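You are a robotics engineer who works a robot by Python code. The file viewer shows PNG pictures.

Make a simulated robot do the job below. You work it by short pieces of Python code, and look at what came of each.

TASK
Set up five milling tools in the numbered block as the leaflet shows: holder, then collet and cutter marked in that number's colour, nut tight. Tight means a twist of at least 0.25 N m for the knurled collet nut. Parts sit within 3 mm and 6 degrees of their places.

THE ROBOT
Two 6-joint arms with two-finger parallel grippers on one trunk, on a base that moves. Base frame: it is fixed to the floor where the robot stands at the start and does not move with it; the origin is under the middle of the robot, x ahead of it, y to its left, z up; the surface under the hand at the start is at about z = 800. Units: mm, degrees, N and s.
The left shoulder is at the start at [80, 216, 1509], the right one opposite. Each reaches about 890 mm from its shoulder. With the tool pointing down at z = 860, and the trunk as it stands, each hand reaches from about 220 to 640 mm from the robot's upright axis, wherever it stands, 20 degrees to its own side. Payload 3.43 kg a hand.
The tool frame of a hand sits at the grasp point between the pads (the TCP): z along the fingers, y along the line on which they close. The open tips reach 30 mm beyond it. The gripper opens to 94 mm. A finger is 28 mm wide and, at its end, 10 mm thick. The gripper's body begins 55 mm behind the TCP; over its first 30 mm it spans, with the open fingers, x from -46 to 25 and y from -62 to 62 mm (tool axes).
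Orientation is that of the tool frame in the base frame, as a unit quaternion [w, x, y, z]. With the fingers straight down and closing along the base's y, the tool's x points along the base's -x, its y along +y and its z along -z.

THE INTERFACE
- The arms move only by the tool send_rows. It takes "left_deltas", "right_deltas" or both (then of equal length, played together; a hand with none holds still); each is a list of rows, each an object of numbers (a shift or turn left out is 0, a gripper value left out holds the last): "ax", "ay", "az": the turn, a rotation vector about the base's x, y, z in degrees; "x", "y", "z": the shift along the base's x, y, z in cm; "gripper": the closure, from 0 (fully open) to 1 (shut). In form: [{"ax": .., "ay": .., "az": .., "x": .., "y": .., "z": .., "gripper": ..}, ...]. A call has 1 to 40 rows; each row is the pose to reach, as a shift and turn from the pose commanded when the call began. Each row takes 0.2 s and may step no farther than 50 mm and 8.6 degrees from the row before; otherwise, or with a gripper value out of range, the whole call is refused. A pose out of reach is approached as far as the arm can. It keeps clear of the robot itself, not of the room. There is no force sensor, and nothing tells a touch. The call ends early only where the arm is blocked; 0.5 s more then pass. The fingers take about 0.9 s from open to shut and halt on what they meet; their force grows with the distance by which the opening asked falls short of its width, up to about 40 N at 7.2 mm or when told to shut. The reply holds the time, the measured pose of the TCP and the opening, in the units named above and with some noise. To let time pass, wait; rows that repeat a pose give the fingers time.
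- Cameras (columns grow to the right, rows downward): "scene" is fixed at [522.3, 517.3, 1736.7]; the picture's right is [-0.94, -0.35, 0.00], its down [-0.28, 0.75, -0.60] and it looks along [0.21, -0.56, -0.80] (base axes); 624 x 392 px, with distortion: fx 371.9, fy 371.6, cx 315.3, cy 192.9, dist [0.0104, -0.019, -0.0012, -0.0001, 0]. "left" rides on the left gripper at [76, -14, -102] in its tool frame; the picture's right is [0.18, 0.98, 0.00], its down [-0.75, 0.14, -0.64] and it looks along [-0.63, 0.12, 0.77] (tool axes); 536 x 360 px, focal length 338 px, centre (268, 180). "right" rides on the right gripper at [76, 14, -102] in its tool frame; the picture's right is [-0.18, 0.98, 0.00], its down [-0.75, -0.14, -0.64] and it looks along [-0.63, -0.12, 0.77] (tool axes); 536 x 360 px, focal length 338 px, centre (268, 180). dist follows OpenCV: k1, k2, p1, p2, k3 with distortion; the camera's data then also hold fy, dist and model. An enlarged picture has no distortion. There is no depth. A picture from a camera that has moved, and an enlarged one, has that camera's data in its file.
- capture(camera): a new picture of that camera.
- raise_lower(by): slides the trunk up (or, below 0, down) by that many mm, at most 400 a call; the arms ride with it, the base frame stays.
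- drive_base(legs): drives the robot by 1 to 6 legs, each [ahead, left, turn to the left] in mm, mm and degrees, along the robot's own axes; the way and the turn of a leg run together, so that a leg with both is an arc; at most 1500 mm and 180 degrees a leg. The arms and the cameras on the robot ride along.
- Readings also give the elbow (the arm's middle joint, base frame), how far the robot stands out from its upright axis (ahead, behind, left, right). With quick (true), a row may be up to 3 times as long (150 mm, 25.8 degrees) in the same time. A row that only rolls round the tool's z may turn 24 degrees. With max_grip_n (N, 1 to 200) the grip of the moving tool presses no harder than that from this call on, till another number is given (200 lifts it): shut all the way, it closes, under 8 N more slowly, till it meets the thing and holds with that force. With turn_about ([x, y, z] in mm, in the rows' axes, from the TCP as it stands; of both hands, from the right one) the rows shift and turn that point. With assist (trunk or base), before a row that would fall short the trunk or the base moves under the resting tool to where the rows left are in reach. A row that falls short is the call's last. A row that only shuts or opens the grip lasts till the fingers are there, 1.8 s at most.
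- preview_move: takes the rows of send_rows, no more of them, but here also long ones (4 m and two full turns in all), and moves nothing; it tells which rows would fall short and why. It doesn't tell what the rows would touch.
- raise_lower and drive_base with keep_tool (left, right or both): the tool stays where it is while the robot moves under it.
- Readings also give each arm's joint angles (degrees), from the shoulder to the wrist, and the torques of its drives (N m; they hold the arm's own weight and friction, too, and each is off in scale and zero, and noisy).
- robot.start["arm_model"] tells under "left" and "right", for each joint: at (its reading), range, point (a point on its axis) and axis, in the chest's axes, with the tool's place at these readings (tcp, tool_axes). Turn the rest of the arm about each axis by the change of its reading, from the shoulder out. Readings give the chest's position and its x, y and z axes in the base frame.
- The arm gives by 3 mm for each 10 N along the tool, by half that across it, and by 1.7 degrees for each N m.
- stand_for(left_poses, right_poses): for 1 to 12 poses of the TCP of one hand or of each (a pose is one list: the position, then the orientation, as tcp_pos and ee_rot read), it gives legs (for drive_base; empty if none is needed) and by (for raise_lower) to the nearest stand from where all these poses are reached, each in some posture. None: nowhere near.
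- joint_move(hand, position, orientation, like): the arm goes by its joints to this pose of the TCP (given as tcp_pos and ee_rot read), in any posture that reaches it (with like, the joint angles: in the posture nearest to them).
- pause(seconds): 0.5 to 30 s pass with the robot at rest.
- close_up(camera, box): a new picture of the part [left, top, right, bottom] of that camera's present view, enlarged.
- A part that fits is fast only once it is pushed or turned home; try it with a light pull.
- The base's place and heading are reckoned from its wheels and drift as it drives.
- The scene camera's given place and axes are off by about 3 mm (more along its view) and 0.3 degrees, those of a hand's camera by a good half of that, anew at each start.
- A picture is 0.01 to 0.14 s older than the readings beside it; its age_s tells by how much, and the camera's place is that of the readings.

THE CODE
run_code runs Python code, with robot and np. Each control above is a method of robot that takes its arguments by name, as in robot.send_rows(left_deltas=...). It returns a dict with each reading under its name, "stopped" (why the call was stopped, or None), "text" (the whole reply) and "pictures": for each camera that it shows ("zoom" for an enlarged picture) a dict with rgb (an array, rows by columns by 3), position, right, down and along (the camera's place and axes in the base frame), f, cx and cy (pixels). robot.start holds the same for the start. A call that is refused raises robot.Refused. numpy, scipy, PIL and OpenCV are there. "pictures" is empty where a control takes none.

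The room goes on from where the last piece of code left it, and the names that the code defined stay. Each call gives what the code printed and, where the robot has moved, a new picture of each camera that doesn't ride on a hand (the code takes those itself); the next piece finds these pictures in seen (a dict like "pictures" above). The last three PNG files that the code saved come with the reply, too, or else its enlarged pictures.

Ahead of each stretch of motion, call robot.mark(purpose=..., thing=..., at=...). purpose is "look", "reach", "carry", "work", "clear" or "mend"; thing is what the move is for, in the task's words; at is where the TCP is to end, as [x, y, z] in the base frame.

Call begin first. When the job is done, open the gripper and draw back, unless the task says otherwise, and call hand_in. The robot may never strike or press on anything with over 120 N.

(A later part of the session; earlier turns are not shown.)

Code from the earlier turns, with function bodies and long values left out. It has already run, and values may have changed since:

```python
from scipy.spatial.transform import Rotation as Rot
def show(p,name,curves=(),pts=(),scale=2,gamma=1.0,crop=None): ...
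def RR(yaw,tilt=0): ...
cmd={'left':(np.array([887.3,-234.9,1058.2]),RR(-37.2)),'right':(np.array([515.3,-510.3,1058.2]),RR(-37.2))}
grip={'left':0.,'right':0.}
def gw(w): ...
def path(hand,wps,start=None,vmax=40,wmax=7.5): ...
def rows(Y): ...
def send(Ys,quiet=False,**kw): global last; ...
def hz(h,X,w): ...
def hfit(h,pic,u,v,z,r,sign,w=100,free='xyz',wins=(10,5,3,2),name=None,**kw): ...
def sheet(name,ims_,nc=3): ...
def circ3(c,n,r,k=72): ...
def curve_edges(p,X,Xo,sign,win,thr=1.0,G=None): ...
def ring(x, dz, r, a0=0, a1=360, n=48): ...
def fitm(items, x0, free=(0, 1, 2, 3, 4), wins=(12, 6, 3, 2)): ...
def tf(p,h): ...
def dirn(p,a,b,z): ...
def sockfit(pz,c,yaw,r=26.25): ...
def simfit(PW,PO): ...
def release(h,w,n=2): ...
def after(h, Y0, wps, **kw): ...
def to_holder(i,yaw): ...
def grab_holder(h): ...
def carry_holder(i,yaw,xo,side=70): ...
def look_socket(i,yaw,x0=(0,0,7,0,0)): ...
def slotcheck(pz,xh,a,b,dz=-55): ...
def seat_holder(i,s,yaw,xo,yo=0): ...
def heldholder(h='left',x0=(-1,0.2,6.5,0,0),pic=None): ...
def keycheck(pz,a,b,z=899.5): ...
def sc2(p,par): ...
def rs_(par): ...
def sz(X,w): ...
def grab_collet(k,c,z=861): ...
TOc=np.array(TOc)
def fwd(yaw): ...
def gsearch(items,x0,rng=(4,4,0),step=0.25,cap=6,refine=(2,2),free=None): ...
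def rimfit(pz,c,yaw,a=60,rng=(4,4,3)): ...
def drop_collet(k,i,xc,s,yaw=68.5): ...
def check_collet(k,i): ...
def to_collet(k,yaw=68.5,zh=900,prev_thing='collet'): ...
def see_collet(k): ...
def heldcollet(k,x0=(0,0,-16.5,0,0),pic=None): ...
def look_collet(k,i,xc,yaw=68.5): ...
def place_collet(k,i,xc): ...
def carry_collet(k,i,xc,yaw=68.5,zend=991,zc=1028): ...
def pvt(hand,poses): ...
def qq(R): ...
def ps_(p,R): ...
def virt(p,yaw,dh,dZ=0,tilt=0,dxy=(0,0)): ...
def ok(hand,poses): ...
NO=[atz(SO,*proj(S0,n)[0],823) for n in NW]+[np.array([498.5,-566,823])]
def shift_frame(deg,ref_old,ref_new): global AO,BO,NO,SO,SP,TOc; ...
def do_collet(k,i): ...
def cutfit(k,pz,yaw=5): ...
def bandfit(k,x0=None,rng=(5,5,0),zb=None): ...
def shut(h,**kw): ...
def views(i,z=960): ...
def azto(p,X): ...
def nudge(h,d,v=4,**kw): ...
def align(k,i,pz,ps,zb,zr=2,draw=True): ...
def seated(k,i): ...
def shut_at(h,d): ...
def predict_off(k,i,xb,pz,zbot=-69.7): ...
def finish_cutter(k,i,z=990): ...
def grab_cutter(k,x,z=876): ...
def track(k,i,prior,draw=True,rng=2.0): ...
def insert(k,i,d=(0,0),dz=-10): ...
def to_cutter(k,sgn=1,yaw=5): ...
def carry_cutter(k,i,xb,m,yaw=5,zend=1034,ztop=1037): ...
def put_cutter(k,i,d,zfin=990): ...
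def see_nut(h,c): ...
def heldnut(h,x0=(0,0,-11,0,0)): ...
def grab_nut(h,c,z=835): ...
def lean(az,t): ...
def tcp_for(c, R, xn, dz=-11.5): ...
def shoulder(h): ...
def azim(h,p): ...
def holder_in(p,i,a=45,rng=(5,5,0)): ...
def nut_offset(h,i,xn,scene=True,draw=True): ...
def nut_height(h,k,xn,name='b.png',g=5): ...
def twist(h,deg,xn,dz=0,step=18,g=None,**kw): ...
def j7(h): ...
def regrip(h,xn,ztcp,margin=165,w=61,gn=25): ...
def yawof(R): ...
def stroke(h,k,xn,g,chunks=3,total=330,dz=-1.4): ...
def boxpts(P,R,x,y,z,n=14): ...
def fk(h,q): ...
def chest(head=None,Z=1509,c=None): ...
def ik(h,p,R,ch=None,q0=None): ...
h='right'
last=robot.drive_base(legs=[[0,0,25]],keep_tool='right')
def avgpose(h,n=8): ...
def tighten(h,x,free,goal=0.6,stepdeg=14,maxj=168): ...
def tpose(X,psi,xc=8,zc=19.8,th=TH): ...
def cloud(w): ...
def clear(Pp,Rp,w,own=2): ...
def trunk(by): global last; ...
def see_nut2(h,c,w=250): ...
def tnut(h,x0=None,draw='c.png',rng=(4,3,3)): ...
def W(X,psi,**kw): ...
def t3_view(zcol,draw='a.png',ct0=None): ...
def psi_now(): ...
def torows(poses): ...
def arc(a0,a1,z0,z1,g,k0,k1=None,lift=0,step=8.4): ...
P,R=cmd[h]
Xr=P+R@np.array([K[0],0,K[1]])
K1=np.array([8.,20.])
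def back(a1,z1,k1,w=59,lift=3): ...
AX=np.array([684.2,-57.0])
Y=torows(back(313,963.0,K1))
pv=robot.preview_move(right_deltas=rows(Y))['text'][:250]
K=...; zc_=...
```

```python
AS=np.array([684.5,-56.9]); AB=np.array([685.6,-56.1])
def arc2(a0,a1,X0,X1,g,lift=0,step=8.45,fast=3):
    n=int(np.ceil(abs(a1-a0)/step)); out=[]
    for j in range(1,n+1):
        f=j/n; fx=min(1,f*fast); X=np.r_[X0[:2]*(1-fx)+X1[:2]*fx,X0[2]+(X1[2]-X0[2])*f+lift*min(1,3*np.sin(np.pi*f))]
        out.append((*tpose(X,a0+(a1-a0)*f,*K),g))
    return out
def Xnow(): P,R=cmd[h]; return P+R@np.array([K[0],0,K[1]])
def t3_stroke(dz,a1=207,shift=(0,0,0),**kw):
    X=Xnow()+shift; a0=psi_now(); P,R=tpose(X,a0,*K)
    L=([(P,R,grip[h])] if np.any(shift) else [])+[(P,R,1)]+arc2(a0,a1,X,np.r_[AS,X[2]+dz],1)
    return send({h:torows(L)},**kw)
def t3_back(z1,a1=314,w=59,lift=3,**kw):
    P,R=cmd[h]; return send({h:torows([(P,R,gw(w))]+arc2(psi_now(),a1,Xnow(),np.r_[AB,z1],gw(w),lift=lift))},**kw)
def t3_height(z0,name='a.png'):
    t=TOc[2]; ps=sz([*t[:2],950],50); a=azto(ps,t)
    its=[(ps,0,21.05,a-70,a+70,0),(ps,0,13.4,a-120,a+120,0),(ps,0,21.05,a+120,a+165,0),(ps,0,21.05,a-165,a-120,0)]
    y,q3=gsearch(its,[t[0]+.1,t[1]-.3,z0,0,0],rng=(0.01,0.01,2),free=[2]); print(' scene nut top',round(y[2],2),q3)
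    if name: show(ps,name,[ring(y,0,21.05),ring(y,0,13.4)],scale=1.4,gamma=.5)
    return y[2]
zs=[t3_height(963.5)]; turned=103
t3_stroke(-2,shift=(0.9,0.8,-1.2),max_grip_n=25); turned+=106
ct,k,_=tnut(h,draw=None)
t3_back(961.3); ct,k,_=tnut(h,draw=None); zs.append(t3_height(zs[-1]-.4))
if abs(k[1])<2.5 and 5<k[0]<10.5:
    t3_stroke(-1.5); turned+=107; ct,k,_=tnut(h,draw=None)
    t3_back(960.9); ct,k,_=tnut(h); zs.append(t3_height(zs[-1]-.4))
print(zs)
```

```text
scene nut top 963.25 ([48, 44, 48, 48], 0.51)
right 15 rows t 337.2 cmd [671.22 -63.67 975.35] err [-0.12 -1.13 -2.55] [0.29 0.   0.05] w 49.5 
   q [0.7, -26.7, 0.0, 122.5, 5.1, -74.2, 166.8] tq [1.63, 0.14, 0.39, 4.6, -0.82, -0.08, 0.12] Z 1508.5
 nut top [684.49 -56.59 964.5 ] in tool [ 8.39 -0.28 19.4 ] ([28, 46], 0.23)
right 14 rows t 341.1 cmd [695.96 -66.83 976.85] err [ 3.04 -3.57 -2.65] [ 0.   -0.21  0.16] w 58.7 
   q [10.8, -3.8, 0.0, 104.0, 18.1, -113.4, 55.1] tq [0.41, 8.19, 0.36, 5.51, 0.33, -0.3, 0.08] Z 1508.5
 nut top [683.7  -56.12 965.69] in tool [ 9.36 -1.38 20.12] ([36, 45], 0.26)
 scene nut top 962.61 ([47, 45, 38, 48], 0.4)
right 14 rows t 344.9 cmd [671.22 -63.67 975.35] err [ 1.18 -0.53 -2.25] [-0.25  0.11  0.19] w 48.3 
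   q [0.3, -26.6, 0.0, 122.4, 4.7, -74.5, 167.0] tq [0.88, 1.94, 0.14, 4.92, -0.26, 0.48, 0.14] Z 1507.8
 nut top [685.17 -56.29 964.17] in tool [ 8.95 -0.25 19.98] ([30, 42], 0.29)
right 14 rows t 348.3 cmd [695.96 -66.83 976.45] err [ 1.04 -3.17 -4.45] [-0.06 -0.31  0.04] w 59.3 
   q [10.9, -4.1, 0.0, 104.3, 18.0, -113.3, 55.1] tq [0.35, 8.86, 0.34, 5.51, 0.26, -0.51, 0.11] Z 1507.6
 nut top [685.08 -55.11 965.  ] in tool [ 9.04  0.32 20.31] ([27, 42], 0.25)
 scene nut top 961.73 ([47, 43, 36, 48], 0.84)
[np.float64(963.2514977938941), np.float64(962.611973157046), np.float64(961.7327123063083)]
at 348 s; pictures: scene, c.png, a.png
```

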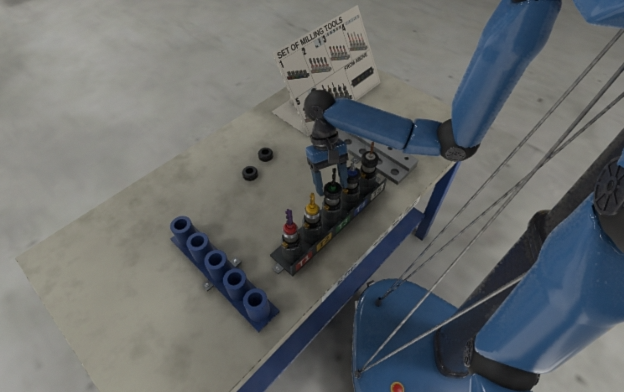

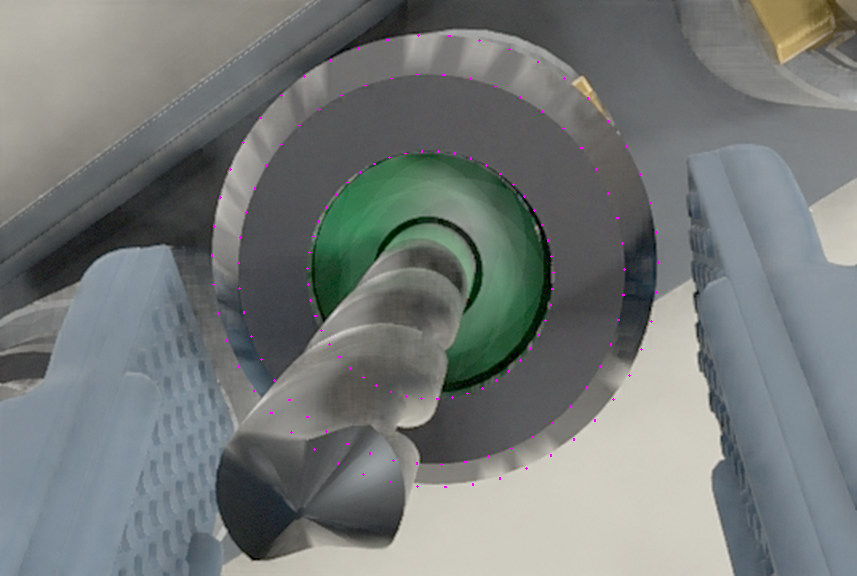

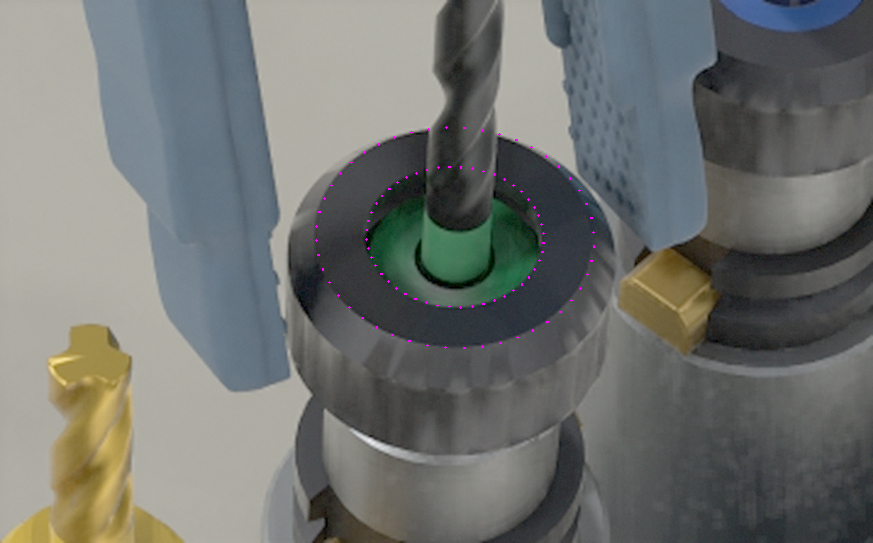

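```python
AB=np.array([685.0,-55.6]); zb=960.9
def t3_cycle(z1,dz=-1.0,w=59,lift=3):
    X=Xnow(); a0=psi_now(); P,R=cmd[h]; Xe=np.r_[AS,X[2]+dz]
    L=[(P,R,1)]+arc2(a0,207,X,Xe,1); L+=[L[-1],(L[-1][0],L[-1][1],gw(w))]+arc2(207,314,Xe,np.r_[AB,z1],gw(w),lift=lift)
    return send({h:torows(L)})
for i in range(5):
    zb-=.446; t3_cycle(zb); turned+=107
    ct,k,_=tnut(h,draw='c.png' if i==4 else None); zs.append(t3_height(zs[-1]-.45,name='a.png' if i==4 else None))
    if last['stopped'] or abs(k[1])>2.5 or not 5.5<k[0]<10.5 or not 18<k[2]<22.5: break
print(turned,np.round(zs,2))
```

```text
right 29 rows t 355.6 cmd [695.36 -66.33 976.  ] err [ 0.44 -2.57 -2.6 ] [-0.25 -0.11 -0.01] w 58.6 
   q [10.7, -4.1, 0.0, 104.1, 18.0, -113.3, 55.3] tq [0.31, 8.65, 0.15, 5.06, 0.25, -0.44, 0.1] Z 1509.0
 nut top [685.61 -55.5  964.79] in tool [ 7.8   0.51 19.55] ([36, 44], 0.29)
 scene nut top 961.5 ([47, 46, 39, 48], 0.51)
right 29 rows t 362.8 cmd [695.36 -66.33 975.55] err [-0.66 -0.87 -3.35] [-0.31  0.04  0.02] w 59.2 
   q [10.6, -4.2, 0.0, 104.3, 18.0, -113.5, 55.5] tq [0.62, 8.72, -0.03, 5.66, 0.33, -0.48, 0.09] Z 1509.0
 nut top [686.19 -56.32 963.77] in tool [ 6.67  0.36 19.71] ([38, 42], 0.31)
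 scene nut top 961.28 ([48, 43, 47, 48], 0.33)
right 29 rows t 370.2 cmd [695.36 -66.33 975.11] err [-0.26 -0.57 -3.21] [-0.16 -0.53  0.07] w 58.6 
   q [10.6, -4.3, 0.0, 104.3, 18.1, -113.1, 55.4] tq [0.25, 7.74, 0.02, 5.18, 0.23, -0.34, 0.07] Z 1509.0
 nut top [685.25 -56.75 962.98] in tool [ 6.85 -0.62 20.16] ([33, 44], 0.22)
 scene nut top 960.77 ([48, 44, 48, 48], 0.39)
right 29 rows t 377.3 cmd [695.36 -66.33 974.66] err [-0.36 -2.97 -3.86] [-0.26 -0.25  0.23] w 59.0 
   q [10.7, -4.1, 0.0, 104.0, 17.9, -113.2, 55.1] tq [0.46, 8.57, 0.32, 5.73, 0.31, -0.48, 0.19] Z 1509.0
 nut top [684.88 -55.62 962.81] in tool [ 7.96 -0.1  20.31] ([37, 42], 0.21)
 scene nut top 960.37 ([47, 42, 48, 48], 0.28)
right 29 rows t 384.7 cmd [695.36 -66.33 974.22] err [-0.66 -2.97 -3.82] [-0.11 -0.43  0.08] w 59.0 
   q [10.8, -4.2, 0.0, 104.1, 18.0, -112.9, 55.1] tq [0.64, 7.99, 0.12, 5.28, 0.22, -0.29, 0.05] Z 1509.0
 nut top [684.79 -55.82 962.18] in tool [ 7.81 -0.3  20.45] ([35, 45], 0.24)
 scene nut top 959.92 ([48, 46, 47, 48], 0.29)
851 [963.25 962.61 961.73 961.5  961.28 960.77 960.37 959.92]
at 385 s; pictures: scene, c.png, a.png
```

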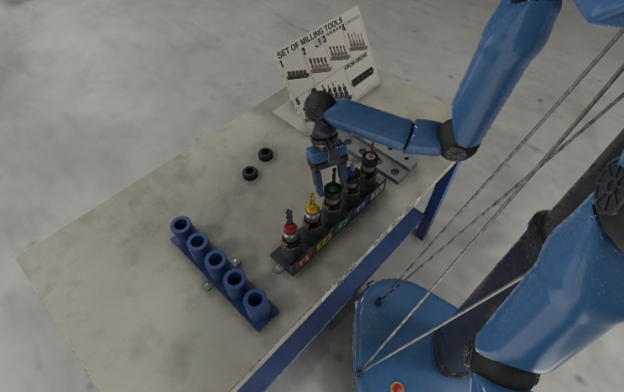

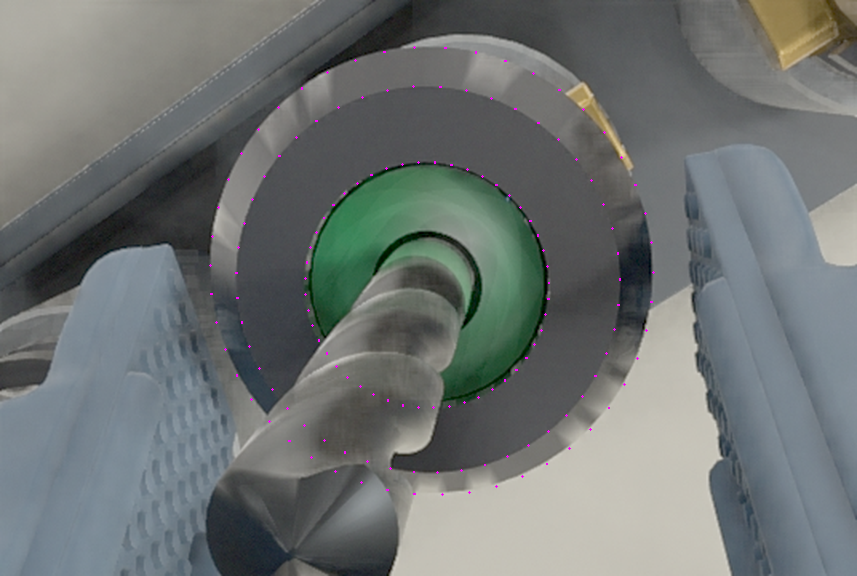

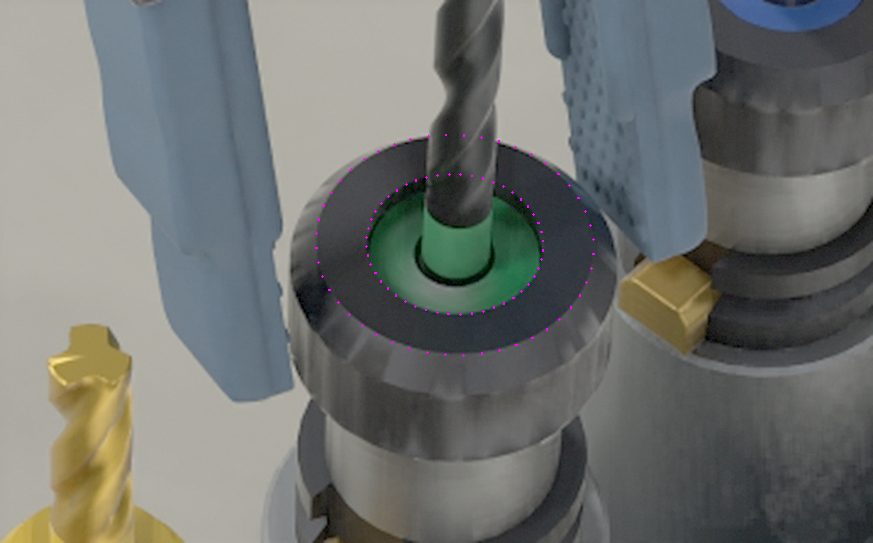

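```python
for i in range(4):
    zb-=.40; t3_cycle(zb,dz=-.8,lift=4); turned+=107
    ct,k,_=tnut(h,draw='c.png' if i==3 else None); zs.append(t3_height(zs[-1]-.45,name='a.png' if i==3 else None))
    if last['stopped'] or abs(k[1])>2.5 or not 5.5<k[0]<10.5 or not 18<k[2]<22.5: break
print(turned,np.round(zs,2))
```

```text
right 29 rows t 392.2 cmd [695.36 -66.33 973.82] err [ 1.14 -2.37 -3.92] [-0.26 -0.49  0.09] w 59.1 
   q [10.6, -4.3, 0.0, 104.0, 17.9, -112.7, 55.0] tq [0.44, 8.43, 0.14, 5.09, 0.23, -0.45, 0.04] Z 1509.0
 nut top [685.52 -56.19 962.55] in tool [ 7.37 -0.04 19.44] ([37, 43], 0.18)
 scene nut top 959.5 ([47, 43, 48, 48], 0.28)
right 29 rows t 399.4 cmd [695.36 -66.33 973.42] err [ 2.24 -2.77 -2.62] [-0.2  -0.39  0.2 ] w 58.6 
   q [10.7, -4.1, 0.0, 103.8, 17.9, -112.9, 54.9] tq [1.01, 8.39, -0.06, 5.63, 0.39, -0.48, 0.14] Z 1509.0
 nut top [684.46 -55.7  961.38] in tool [ 8.1  -0.46 20.57] ([35, 42], 0.22)
 scene nut top 959.04 ([48, 45, 48, 48], 0.31)
right 29 rows t 406.6 cmd [695.36 -66.33 973.02] err [-1.46 -2.07 -1.92] [-0.13 -0.4  -0.07] w 59.2 
   q [10.6, -4.4, 0.0, 104.3, 18.0, -112.8, 55.4] tq [0.13, 8.63, 0.34, 5.14, 0.25, -0.44, 0.02] Z 1509.0
 nut top [685.89 -56.64 960.09] in tool [ 6.21 -0.08 20.77] ([34, 43], 0.21)
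 scene nut top 958.61 ([46, 42, 48, 48], 0.26)
right 29 rows t 414.0 cmd [695.36 -66.33 972.62] err [ 0.44 -3.17 -4.12] [ 0.   -0.21  0.16] w 58.8 
   q [10.7, -4.3, 0.0, 103.7, 18.0, -112.8, 54.9] tq [0.19, 8.0, 0.32, 5.53, 0.33, -0.43, 0.1] Z 1509.0
 nut top [686.19 -56.05 961.15] in tool [ 6.97  0.54 19.5 ] ([29, 45], 0.19)
 scene nut top 958.15 ([46, 41, 48, 48], 0.31)
1279 [963.25 962.61 961.73 961.5  961.28 960.77 960.37 959.92 959.5  959.04 958.61 958.15]
at 414 s; pictures: scene, c.png, a.png
```

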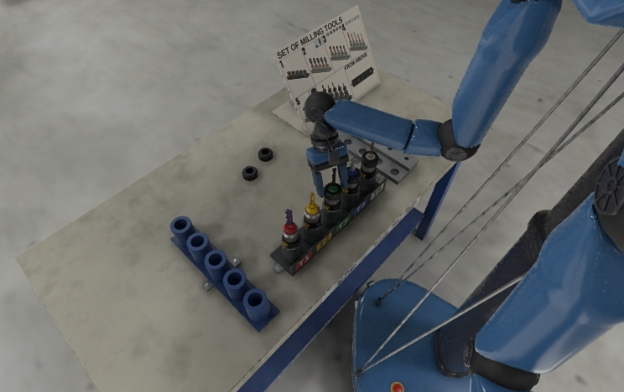

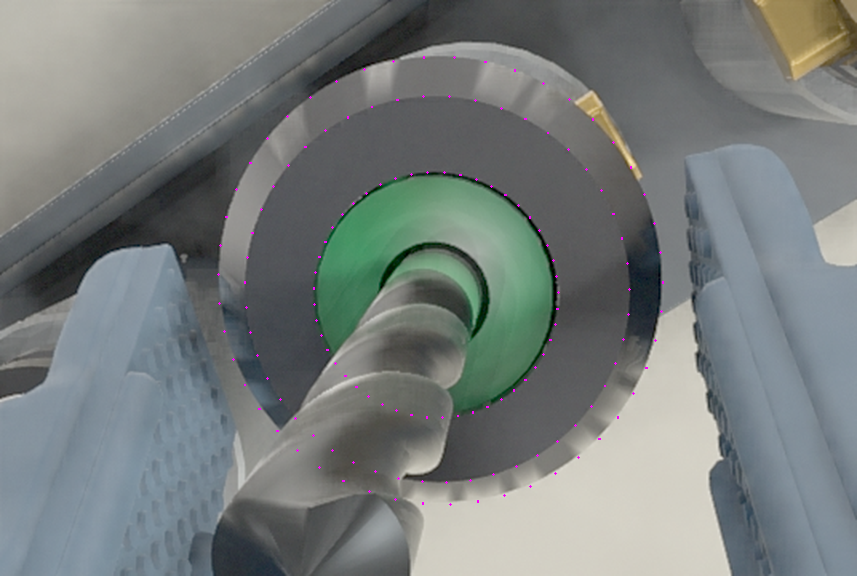

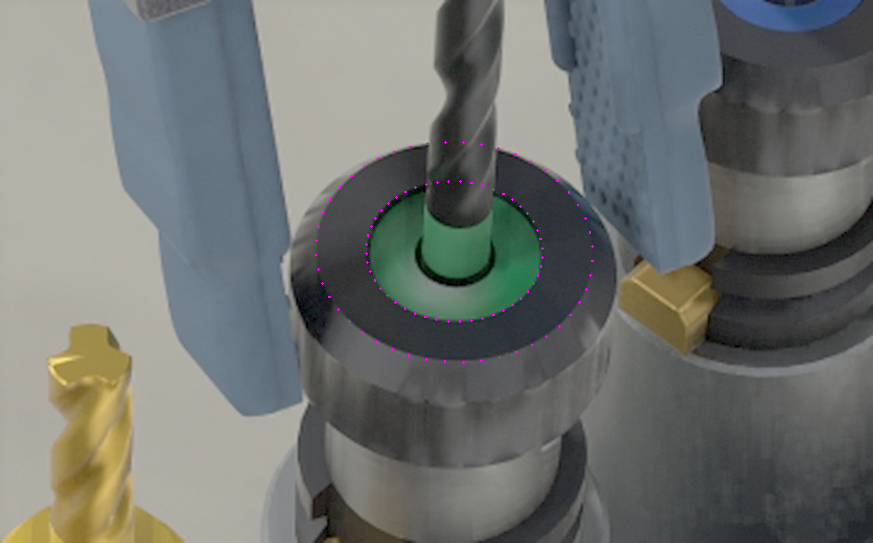

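```python
def t3_final(pieces=(272,238,207)):
    global turned
    first=True
    for a1 in pieces:
        X=Xnow(); a0=psi_now(); P,R=cmd[h]
        L=([(P,R,1)] if first else [])+arc2(a0,a1,X,np.r_[AS,X[2]-(a0-a1)/107*.7],1,fast=1.2)
        send({h:torows(L)},max_grip_n=200); first=False; turned+=a0-a1
        if last['stopped'] or last['right_joint torques'][6]>0.7: return True
    return False
done3=t3_final()
if not done3 and last['right_joint torques'][6]<0.3:
    zb-=.4; t3_back(zb,lift=4); ct,k,_=tnut(h,draw=None); zs.append(t3_height(zs[-1]-.45,name=None))
    if abs(k[1])<2.5 and 5.5<k[0]<10.5: done3=t3_final()
print(done3,turned); ct,k,_=tnut(h)
```

```text
right 6 rows t 416.0 cmd [685.02 -71.8  972.34] err [ 1.28 -0.7  -3.14] [-0.06 -0.13 -0.04] w 48.4 
   q [15.4, -13.9, 0.0, 112.7, 22.2, -98.9, 90.9] tq [1.36, 4.04, -0.14, 5.79, 0.05, -0.87, 0.2] Z 1508.7
right 5 rows t 417.3 cmd [676.6  -69.54 972.12] err [ 0.1   0.64 -2.42] [-0.38  0.02  0.21] w 48.4 
   q [11.5, -22.1, 0.0, 118.9, 17.6, -84.0, 125.3] tq [0.3, 1.42, 0.45, 5.8, 0.19, -0.65, 0.14] Z 1508.8
right 4 rows t 418.6 cmd [671.22 -63.67 971.92] err [ 0.18 -1.63 -3.22] [-0.32  0.23 -0.18] w 48.2 
   q [0.0, -26.5, 0.0, 121.8, 4.4, -74.1, 167.6] tq [-0.3, 0.99, 0.33, 6.45, 0.67, -0.16, 0.07] Z 1508.8
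right 14 rows t 422.3 cmd [695.36 -66.33 972.22] err [-0.66 -1.47 -2.92] [-0.15 -0.29  0.21] w 59.1 
   q [10.6, -4.2, 0.0, 103.6, 17.9, -112.6, 55.1] tq [0.4, 8.35, 0.29, 5.71, 0.41, -0.5, 0.08] Z 1508.5
 nut top [685.42 -56.55 961.01] in tool [ 7.23 -0.36 19.32] ([34, 45], 0.29)
 scene nut top 957.66 ([46, 41, 48, 48], 0.38)
right 6 rows t 424.4 cmd [685.02 -71.8  971.94] err [ 1.28  0.3  -2.64] [-0.32 -0.04 -0.11] w 49.6 
   q [15.2, -13.9, 0.0, 112.6, 22.0, -98.8, 91.1] tq [1.42, 5.25, 0.16, 5.88, -0.37, -0.7, 0.18] Z 1508.5
right 5 rows t 425.7 cmd [676.6  -69.54 971.72] err [ 1.7  -0.46 -3.42] [0.13 0.02 0.32] w 49.6 
   q [12.1, -21.9, 0.0, 118.6, 18.2, -84.2, 124.5] tq [1.24, 1.63, 0.03, 6.01, -0.54, -0.25, 0.28] Z 1508.4
right 4 rows t 426.8 cmd [671.22 -63.67 971.52] err [ 2.48 -1.43 -3.52] [ 0.08 -0.07  0.6 ] w 49.6 
   q [0.7, -26.5, 0.0, 121.6, 5.3, -73.6, 166.0] tq [0.77, 0.27, 0.33, 5.35, -0.28, -0.5, 0.43] Z 1508.6
False 1493.0
 nut top [683.45 -57.13 960.1 ] in tool [ 7.08 -0.27 19.49] ([14, 44], 0.23)
at 427 s; pictures: scene, c.png
```

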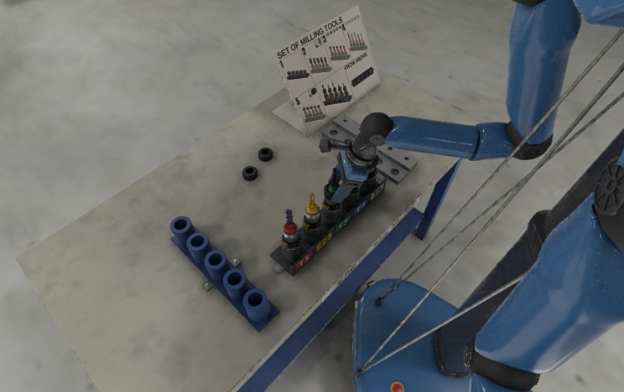

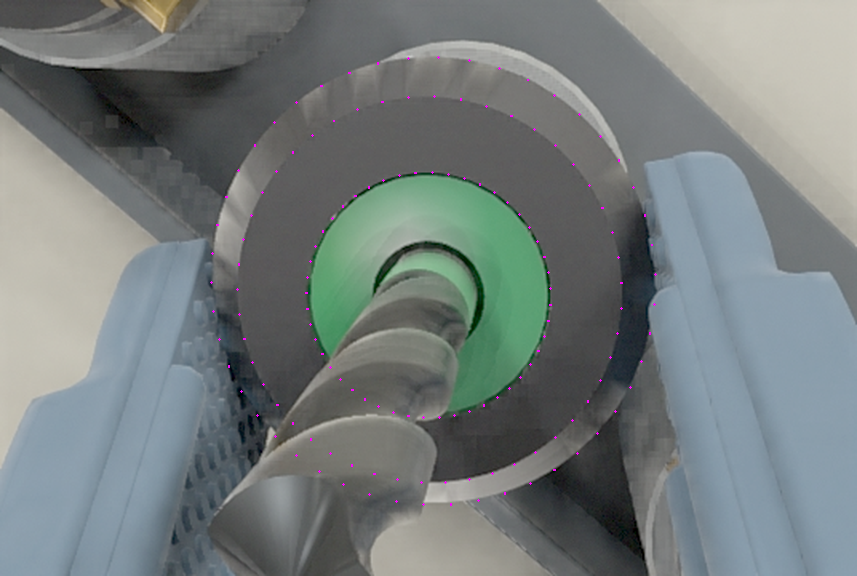

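```python
AB=np.array([684.6,-56.0])
t3_back(zb-.3,a1=272,lift=3); ct,k,_=tnut(h,draw=None); zs.append(t3_height(zs[-1]-.45,name=None))
if abs(k[1])<2.5 and 5.5<k[0]<10.5: done3=t3_final((256,240,224,208))
print(done3,turned); ct,k,_=tnut(h)
```

```text
right 9 rows t 429.5 cmd [685.12 -70.9  971.92] err [ 0.98 -1.4  -2.72] [-0.31  0.26  0.03] w 59.4 
   q [14.9, -13.7, 0.0, 112.6, 21.9, -99.1, 91.5] tq [0.37, 6.01, 0.2, 5.32, 0.3, -0.15, 0.09] Z 1508.6
 nut top [684.78 -57.27 959.84] in tool [ 6.62  0.14 20.01] ([18, 45], 0.28)
 scene nut top 957.24 ([47, 35, 48, 48], 0.29)
right 3 rows t 430.9 cmd [680.89 -71.37 971.81] err [ 0.31  0.47 -2.61] [-0.11 -0.19  0.97] w 49.0 
   q [14.8, -17.8, 0.0, 115.7, 21.3, -92.2, 105.0] tq [1.5, 2.15, 0.3, 5.02, -0.33, -0.49, 0.46] Z 1508.2
right 2 rows t 431.6 cmd [677.05 -69.81 971.71] err [ 1.05 -0.49 -3.61] [-0.37 -0.03  1.03] w 49.0 
   q [12.0, -21.4, 0.0, 118.4, 18.3, -85.1, 122.1] tq [0.96, 0.99, -0.01, 5.27, 0.08, -0.57, 0.67] Z 1507.6
right 2 rows t 432.5 cmd [673.77 -67.26 971.6 ] err [ 0.43 -1.84 -2.5 ] [-0.27  0.05  1.  ] w 49.5 
   q [7.8, -24.7, 0.0, 120.6, 13.3, -78.5, 141.5] tq [0.15, 1.74, 0.11, 6.28, 0.33, -0.03, 0.55] Z 1508.4
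right 2 rows t 433.7 cmd [671.34 -63.9  971.5 ] err [-0.84 -2.3  -3.1 ] [-0.14  0.09  0.51] w 48.0 
   q [1.1, -26.7, 0.0, 121.8, 5.6, -74.0, 164.8] tq [0.08, 1.18, -0.14, 6.43, 0.04, 0.45, 0.33] Z 1507.2
False 1557.0
 nut top [685.98 -55.83 959.39] in tool [ 9.47 -0.25 21.19] ([11, 41], 0.25)
at 434 s; pictures: scene, c.png
```

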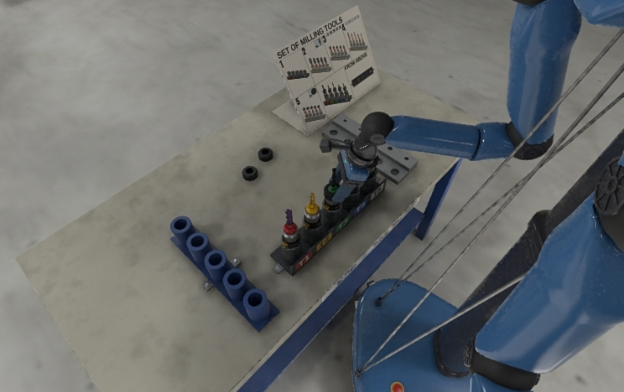

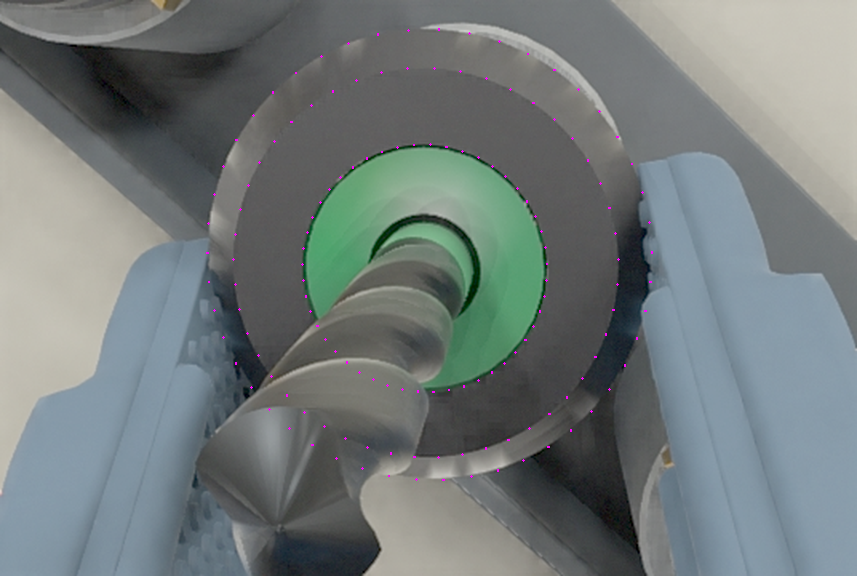

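```python
P,R=cmd[h]; n1=NO[1]
def W2(X,psi,**kw):
    a,b=tpose(X,psi,*K); return dict(p=a,R=b,**kw)
ph=np.array([n1[0]-1,n1[1]+2,982.])
Y=after(h,release(h,61),[W2([685,-57,1010],226,v=22),W2([685,-57,1068],246,v=24),dict(p=[780,-85,1075],R=RR(272,-14)),dict(p=ph,R=RR(330),g=gw(66))])
print(len(Y),robot.preview_move(right_deltas=rows(Y))['text'][:200]); q0=np.array(last['right_joint angles'])
for y in Y:
    Pp=P+y[:3]; Rp=Rot.from_rotvec(y[3:6],degrees=True).as_matrix()@R; q0,e,pts=ik(h,Pp,Rp,q0=q0); print(Pp.round(0),{k:float(v) for k,v in clear(Pp-[0,0,3],Rp,61,own=2).items()},q0.round(0))
```

```text
17 right hand would fall short: row 8, 9, 10, 11 (row 8: joint 5 at its end (1 is at the shoulder); short by 6.0 mm and 1.0 degrees; another posture of the arm reaches the last pose; with assist the robo
[671. -64. 971.] {1: 104.8, 2: 28.8, 3: 7.8, 4: 6.7, 5: 73.9} [  0. -27.   0. 122.   5. -74. 166.]
[673. -66. 995.] {1: 109.5, 2: 34.5, 3: 15.5, 4: 22.0, 5: 82.1} [  4. -26.   0. 126.   9. -80. 155.]
[ 674.  -67. 1019.] {1: 118.0, 2: 48.5, 3: 24.2, 4: 36.3, 5: 85.8} [  7. -24.   0. 129.  13. -87. 145.]
[ 676.  -69. 1045.] {1: 131.7, 2: 62.5, 3: 24.1, 4: 53.4, 5: 99.5} [ 10. -22.   0. 133.  16. -95. 137.]
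[ 677.  -69. 1072.] {1: 143.2, 2: 75.1, 3: 24.0, 4: 69.1, 5: 120.3} [  12.  -19.    0.  136.   19. -103.  130.]
[ 680.  -71. 1084.] {1: 149.4, 2: 84.2, 3: 28.3, 4: 79.9, 5: 130.5} [  13.  -16.    0.  136.   21. -109.  123.]
[ 699.  -74. 1082.] {1: 145.2, 2: 79.6, 3: 14.5, 4: 74.7, 5: 133.4} [  14.  -11.    0.  131.   21. -113.  116.]
[ 732.  -78. 1080.] {1: 142.8, 2: 74.8, 3: 10.3, 4: 74.4, 5: 141.2} [  13.   -4.    0.  125.   19. -117.  109.]
[ 768.  -83. 1076.] {1: 145.4, 2: 80.7, 3: 38.5, 4: 88.3, 5: 151.2} [  13.    3.    0.  117.   17. -118.  101.]
[ 798.  -88. 1072.] {1: 154.8, 2: 95.5, 3: 66.3, 4: 108.4, 5: 162.8} [  13.    8.    0.  111.   15. -118.   92.]
[ 826.  -93. 1065.] {1: 167.3, 2: 115.9, 3: 93.6, 4: 129.0, 5: 177.9} [  13.   12.    0.  104.   12. -117.   83.]
[ 854.  -99. 1056.] {1: 178.5, 2: 135.4, 3: 99.0, 4: 147.5, 5: 197.0} [  13.   16.    0.   96.   10. -115.   74.]
[ 882. -104. 1045.] {1: 181.6, 2: 156.9, 3: 99.0, 4: 167.6, 5: 216.1} [  12.   20.    0.   88.    7. -111.   65.]
[ 910. -110. 1032.] {1: 187.9, 2: 178.4, 3: 99.0, 4: 191.4, 5: 235.0} [  12.   24.    0.   80.    5. -107.   56.]
[ 937. -117. 1017.] {1: 197.4, 2: 186.4, 3: 99.0, 4: 217.7, 5: 256.6} [  13.   29.    0.   71.    3. -101.   48.]
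[ 964. -123. 1000.] {1: 208.5, 2: 198.4, 3: 99.0, 4: 245.3, 5: 281.3} [ 13.  33.   0.  60.   1. -94.  40.]
[ 990. -130.  982.] {1: 222.5, 2: 212.6, 3: 99.0, 4: 249.3, 5: 297.2} [ 13.  39.   0.  46.  -0. -85.  32.]
at 434 s; pictures: scene
```

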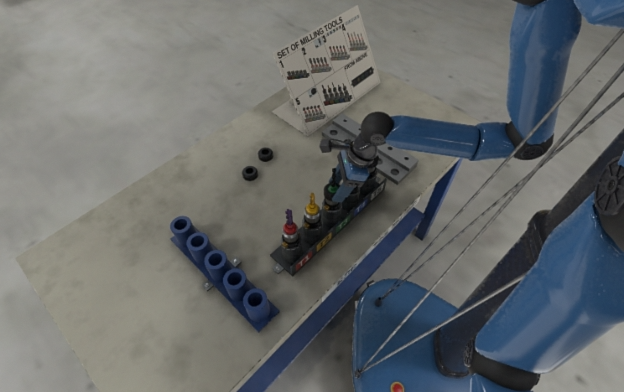

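```python
Y=after(h,release(h,61),[W2([685,-57,1010],224,v=22),W2([685,-57,1067],240,v=24),dict(p=[742,-80,1080],R=RR(248,-20)),dict(p=[850,-103,1032],R=RR(276,-11)),dict(p=ph,R=RR(318),g=gw(66))])
pv=robot.preview_move(right_deltas=rows(Y))['text'][:200]; print(len(Y),pv); q0=np.array(last['right_joint angles']); mn=99
for j,y in enumerate(Y):
    Pp=P+y[:3]; Rp=Rot.from_rotvec(y[3:6],degrees=True).as_matrix()@R; q0,e,pts=ik(h,Pp,Rp,q0=q0); cl=clear(Pp-[0,0,3],Rp,61,own=2); print(Pp.round(0),{k:float(v) for k,v in cl.items()},q0.round(0))
    if j: mn=min(mn,*cl.values())
if pv.startswith('every') and mn>8:
    robot.mark(purpose='reach',thing='collet nut for T2',at=[float(n1[0]),float(n1[1]),837])
    send({h:Y}); c=see_nut(h,n1)
    show(sz(TOc[3]+[0,0,15],100),'a.png',gamma=.55,scale=1.8)
```

```text
16 every row is in reach
[671. -64. 971.] {1: 104.8, 2: 28.8, 3: 7.8, 4: 6.7, 5: 73.9} [  0. -27.   0. 122.   5. -74. 166.]
[673. -66. 996.] {1: 109.3, 2: 34.4, 3: 16.3, 4: 22.3, 5: 82.7} [  4. -26.   0. 126.   9. -80. 156.]
[ 674.  -67. 1022.] {1: 118.4, 2: 50.2, 3: 24.2, 4: 37.7, 5: 87.8} [  7. -24.   0. 130.  12. -87. 146.]
[ 675.  -68. 1051.] {1: 133.5, 2: 62.8, 3: 23.9, 4: 55.0, 5: 104.0} [  9. -22.   0. 134.  15. -95. 139.]
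[ 676.  -69. 1079.] {1: 143.5, 2: 77.6, 3: 25.4, 4: 72.0, 5: 125.3} [  11.  -19.    0.  137.   18. -104.  133.]
[ 697.  -73. 1082.] {1: 140.6, 2: 74.1, 3: 13.3, 4: 79.9, 5: 133.1} [  13.  -14.    0.  134.   20. -108.  126.]
[ 743.  -80. 1080.] {1: 132.8, 2: 67.8, 3: 16.6, 4: 86.3, 5: 146.3} [  14.   -5.    0.  126.   20. -111.  121.]
[ 778.  -87. 1071.] {1: 138.1, 2: 77.0, 3: 49.8, 4: 96.9, 5: 159.4} [  15.    1.    0.  117.   19. -113.  113.]
[ 806.  -93. 1056.] {1: 147.3, 2: 93.2, 3: 74.0, 4: 107.4, 5: 164.3} [  15.    6.    0.  109.   16. -113.  104.]
[ 832.  -99. 1041.] {1: 156.6, 2: 107.0, 3: 98.9, 4: 121.3, 5: 173.4} [  14.   11.    0.  101.   13. -111.   95.]
[ 860. -105. 1028.] {1: 172.1, 2: 126.6, 3: 99.0, 4: 144.4, 5: 190.3} [  14.   15.    0.   93.   11. -109.   85.]
[ 887. -110. 1017.] {1: 179.0, 2: 151.3, 3: 99.0, 4: 166.3, 5: 212.7} [  14.   20.    0.   84.    8. -106.   77.]
[ 914. -116. 1007.] {1: 187.2, 2: 178.2, 3: 99.0, 4: 189.5, 5: 234.2} [  14.   24.    0.   76.    6. -102.   68.]
[ 941. -121.  998.] {1: 198.2, 2: 191.7, 3: 99.0, 4: 215.0, 5: 255.7} [ 13.  29.   0.  67.   4. -97.  60.]
[ 966. -125.  989.] {1: 211.5, 2: 203.6, 3: 99.0, 4: 241.9, 5: 279.2} [ 13.  34.   0.  57.   2. -92.  52.]
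[ 990. -130.  982.] {1: 226.8, 2: 215.1, 3: 99.0, 4: 262.3, 5: 303.0} [ 13.  39.   0.  46.  -0. -85.  44.]
right 16 rows t 438.1 cmd [ 989.89 -129.85  982.  ] err [-0.89 -3.65 -4.2 ] [-0.26 -0.02  0.16] w 66.1 
   q [13.4, 39.0, 0.0, 45.6, -0.2, -84.6, 43.3] tq [0.41, 20.76, 0.07, 5.37, 0.0, -0.2, 0.12] Z 1507.2
nut pred [ 990.89 -131.85  823.  ] seen [ 990.85 -127.91  826.69] ([45, 42], 0.15)
at 438 s; pictures: scene, c.png, a.png
```

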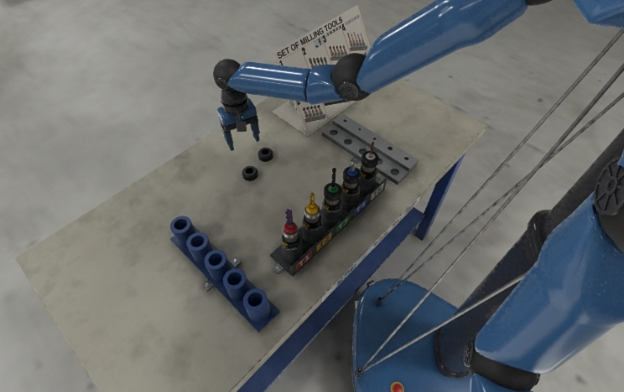

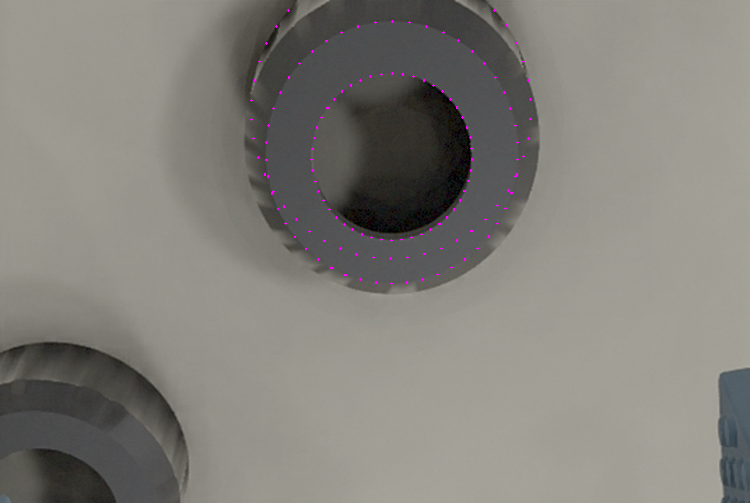

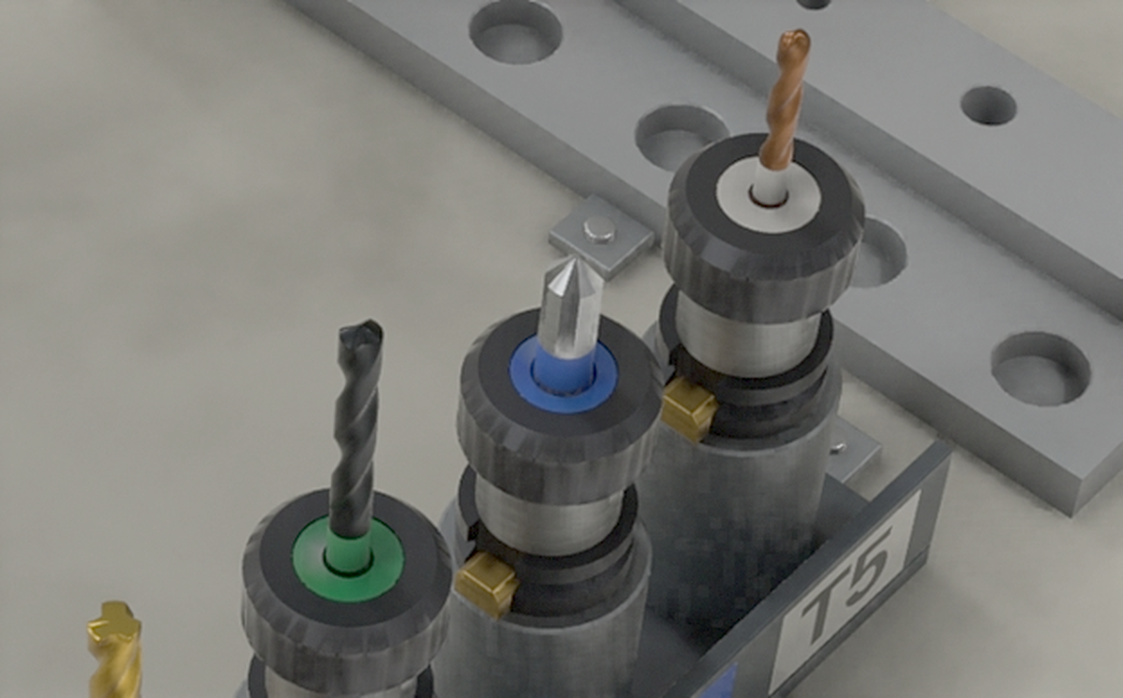

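```python
trunk(-120); c=see_nut2(h,c)
P,R=cmd[h]; zt=c[2]+13
Y=np.zeros((5,7)); tg=np.array([c[0],c[1],zt])-P
for j,f in enumerate((.35,.7,1,1,1)): Y[j,:2]=tg[:2]*min(1,2*f); Y[j,2]=tg[2]*f; Y[j,5]=22*min(3,j+1); Y[j,6]=gw(63)
Y[4,6]=1; print(tg,robot.preview_move(right_deltas=rows(Y))['text'][:150])
if abs(tg[:2]).max()<5:
    send({h:Y},max_grip_n=25)
    xn,ql,q=heldnut(h,(0,0,-13)); print('in hand',xn,ql); show(q,'b.png',[ring(xn,0,13.4),ring(xn,0,21.05),ring(xn,-23,25)],gamma=.5)
```

```text
trunk 1507.2 -> 1386.4 err [-1.29 -3.15 -3.9 ] None
nut pred [ 990.85 -127.91  826.69] seen [ 991.23 -128.98  826.33] ([46, 41], 0.29)
[  1.34   0.86 -22.67] every row is in reach
Traceback (most recent call last):
  File "code156", line 7, in <module>
    send({h:Y},max_grip_n=25)
    ~~~~^^^^^^^^^^^^^^^^^^^^^
  File "code19", line 43, in send
    r=robot.send_rows(**{h+'_deltas':rows(Y) for h,Y in Ys.items()},**kw); last=r
Refused: row 1 steps farther than a row can; nothing moved
at 440 s; pictures: scene, c.png
```

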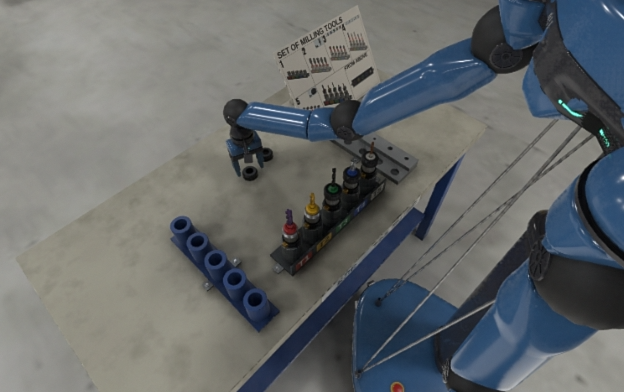

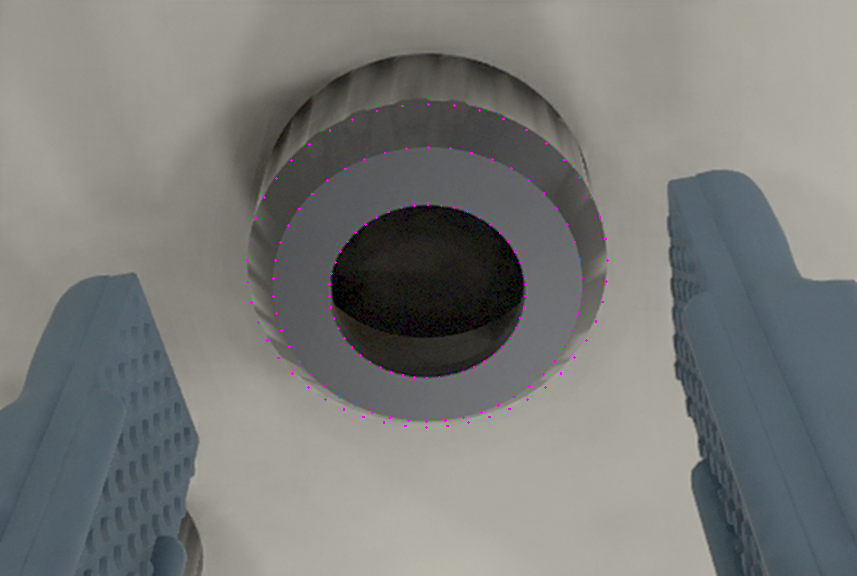

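```python
Y=np.zeros((6,7))
for j,f in enumerate((.28,.56,.82,1,1,1)): Y[j,:2]=tg[:2]*min(1,2*f); Y[j,2]=tg[2]*f; Y[j,5]=8.4*min(4,j+1); Y[j,6]=gw(63)
Y[5,6]=1
send({h:Y},max_grip_n=25)
xn,ql,q=heldnut(h,(0,0,-13)); print('in hand',xn,ql); show(q,'b.png',[ring(xn,0,13.4),ring(xn,0,21.05),ring(xn,-23,25)],gamma=.5)
```

```text
right 6 rows t 442.7 cmd [ 991.23 -128.98  839.33] err [-1.13 -3.32 -3.33] [-0.03 -0.34  0.14] w 49.9 
   q [13.4, 40.9, 0.0, 38.0, 0.0, -78.7, 9.9] tq [0.67, 22.31, 0.12, 5.61, -0.07, -0.09, 0.1] Z 1386.4
in hand [  0.21  -0.25 -11.97   0.01   0.24] ([48, 46, 43], 0.19)
at 443 s; pictures: scene, b.png
```

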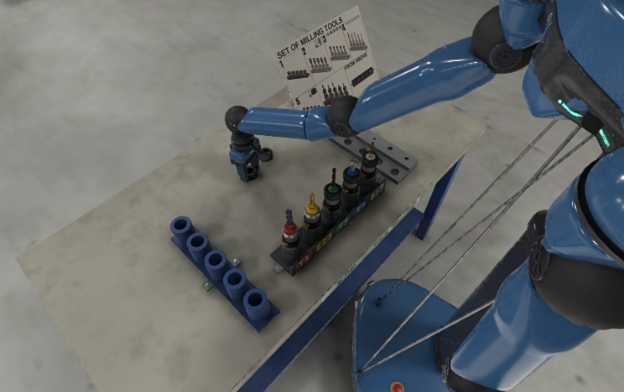

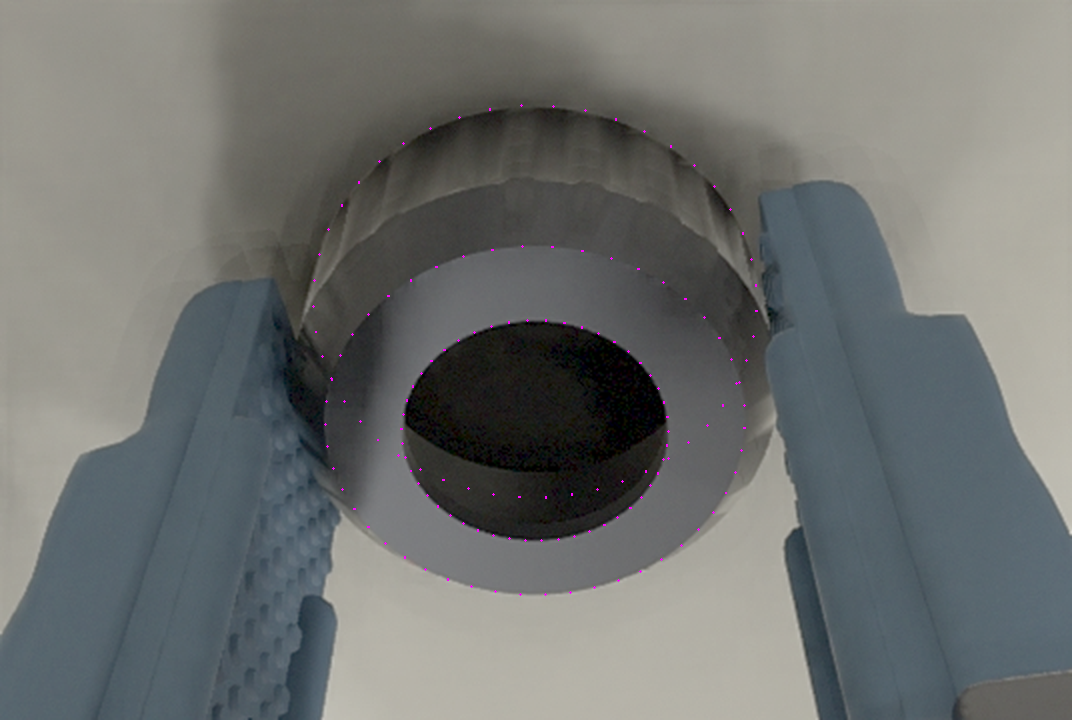

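```python
t=TOc[1]+[0.5,1.0,0]; robot.mark(purpose='carry',thing='collet nut for T2',at=[float(t[0]),float(t[1]),975])
trunk(121)
az=azim(h,t); P,R=cmd[h]; y0=yawof(R)
Rh=lean(az,7)@RR(118); ph=tcp_for([t[0],t[1],1034],Rh,xn); print(az,y0,ph)
wps=[dict(p=[880,-68,1015],R=lean(az,2)@RR(y0+48)),dict(p=[775,-15,1056],R=lean(az,6)@RR(y0+98)),dict(p=ph,R=Rh,v=25)]
Y=path(h,wps); pv=robot.preview_move(right_deltas=rows(Y))['text'][:200]; print(len(Y),pv); mn=99
for y in Y:
    Pp=P+y[:3]; Rp=Rot.from_rotvec(y[3:6],degrees=True).as_matrix()@R; cl=clear(Pp-[0,0,3],Rp,50,own=1); mn=min(mn,*cl.values()); print(Pp.round(0),end=' ')
print(mn)
if pv.startswith('every') and mn>8:
    send({h:Y}); off=nut_offset(h,1,xn); print(off)
```

```text
trunk 1386.4 -> 1507.5 err [-1.13 -4.12 -5.13] None
28.71126979819734 -8.400000000000048 [ 714.7    14.74 1057.26]
16 every row is in reach
[ 972. -118.  970.] [ 953. -108.  980.] [935. -98. 989.] [917. -88. 998.] [ 899.  -78. 1007.] [ 881.  -69. 1014.] [ 864.  -60. 1022.] [ 847.  -51. 1031.] [ 831.  -43. 1039.] [ 815.  -35. 1046.] [ 798.  -27. 1052.] [ 782.  -18. 1055.] [ 765.  -10. 1056.] [ 748.   -2. 1057.] [ 732.    6. 1057.] [ 715.   15. 1057.] 10.3
right 16 rows t 448.5 cmd [ 714.7    14.74 1057.26] err [ 0.4  -5.34 -5.06] [0.54 0.17 0.17] w 49.9 
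   q [-12.6, -4.4, 0.0, 121.5, 0.8, -109.9, -90.4] tq [0.36, 9.07, 0.19, 5.72, -0.19, 0.09, 0.15] Z 1507.6
 hand: holder [716.92  16.93 945.  ] ([31, 32, 38], 0.81) nut top - holder top [ -0.82  -1.19 100.41]
 scene: holder [0.26 0.09] ([15, 48, 1], 0.3) nut [ -0.84  -3.97 100.41] ([3, 0, 38, 20], 0.68) both [ -0.71  -2.03 102.81] miss 0.83
[ -0.71  -2.03 102.81]
at 449 s; pictures: scene, a.png
```

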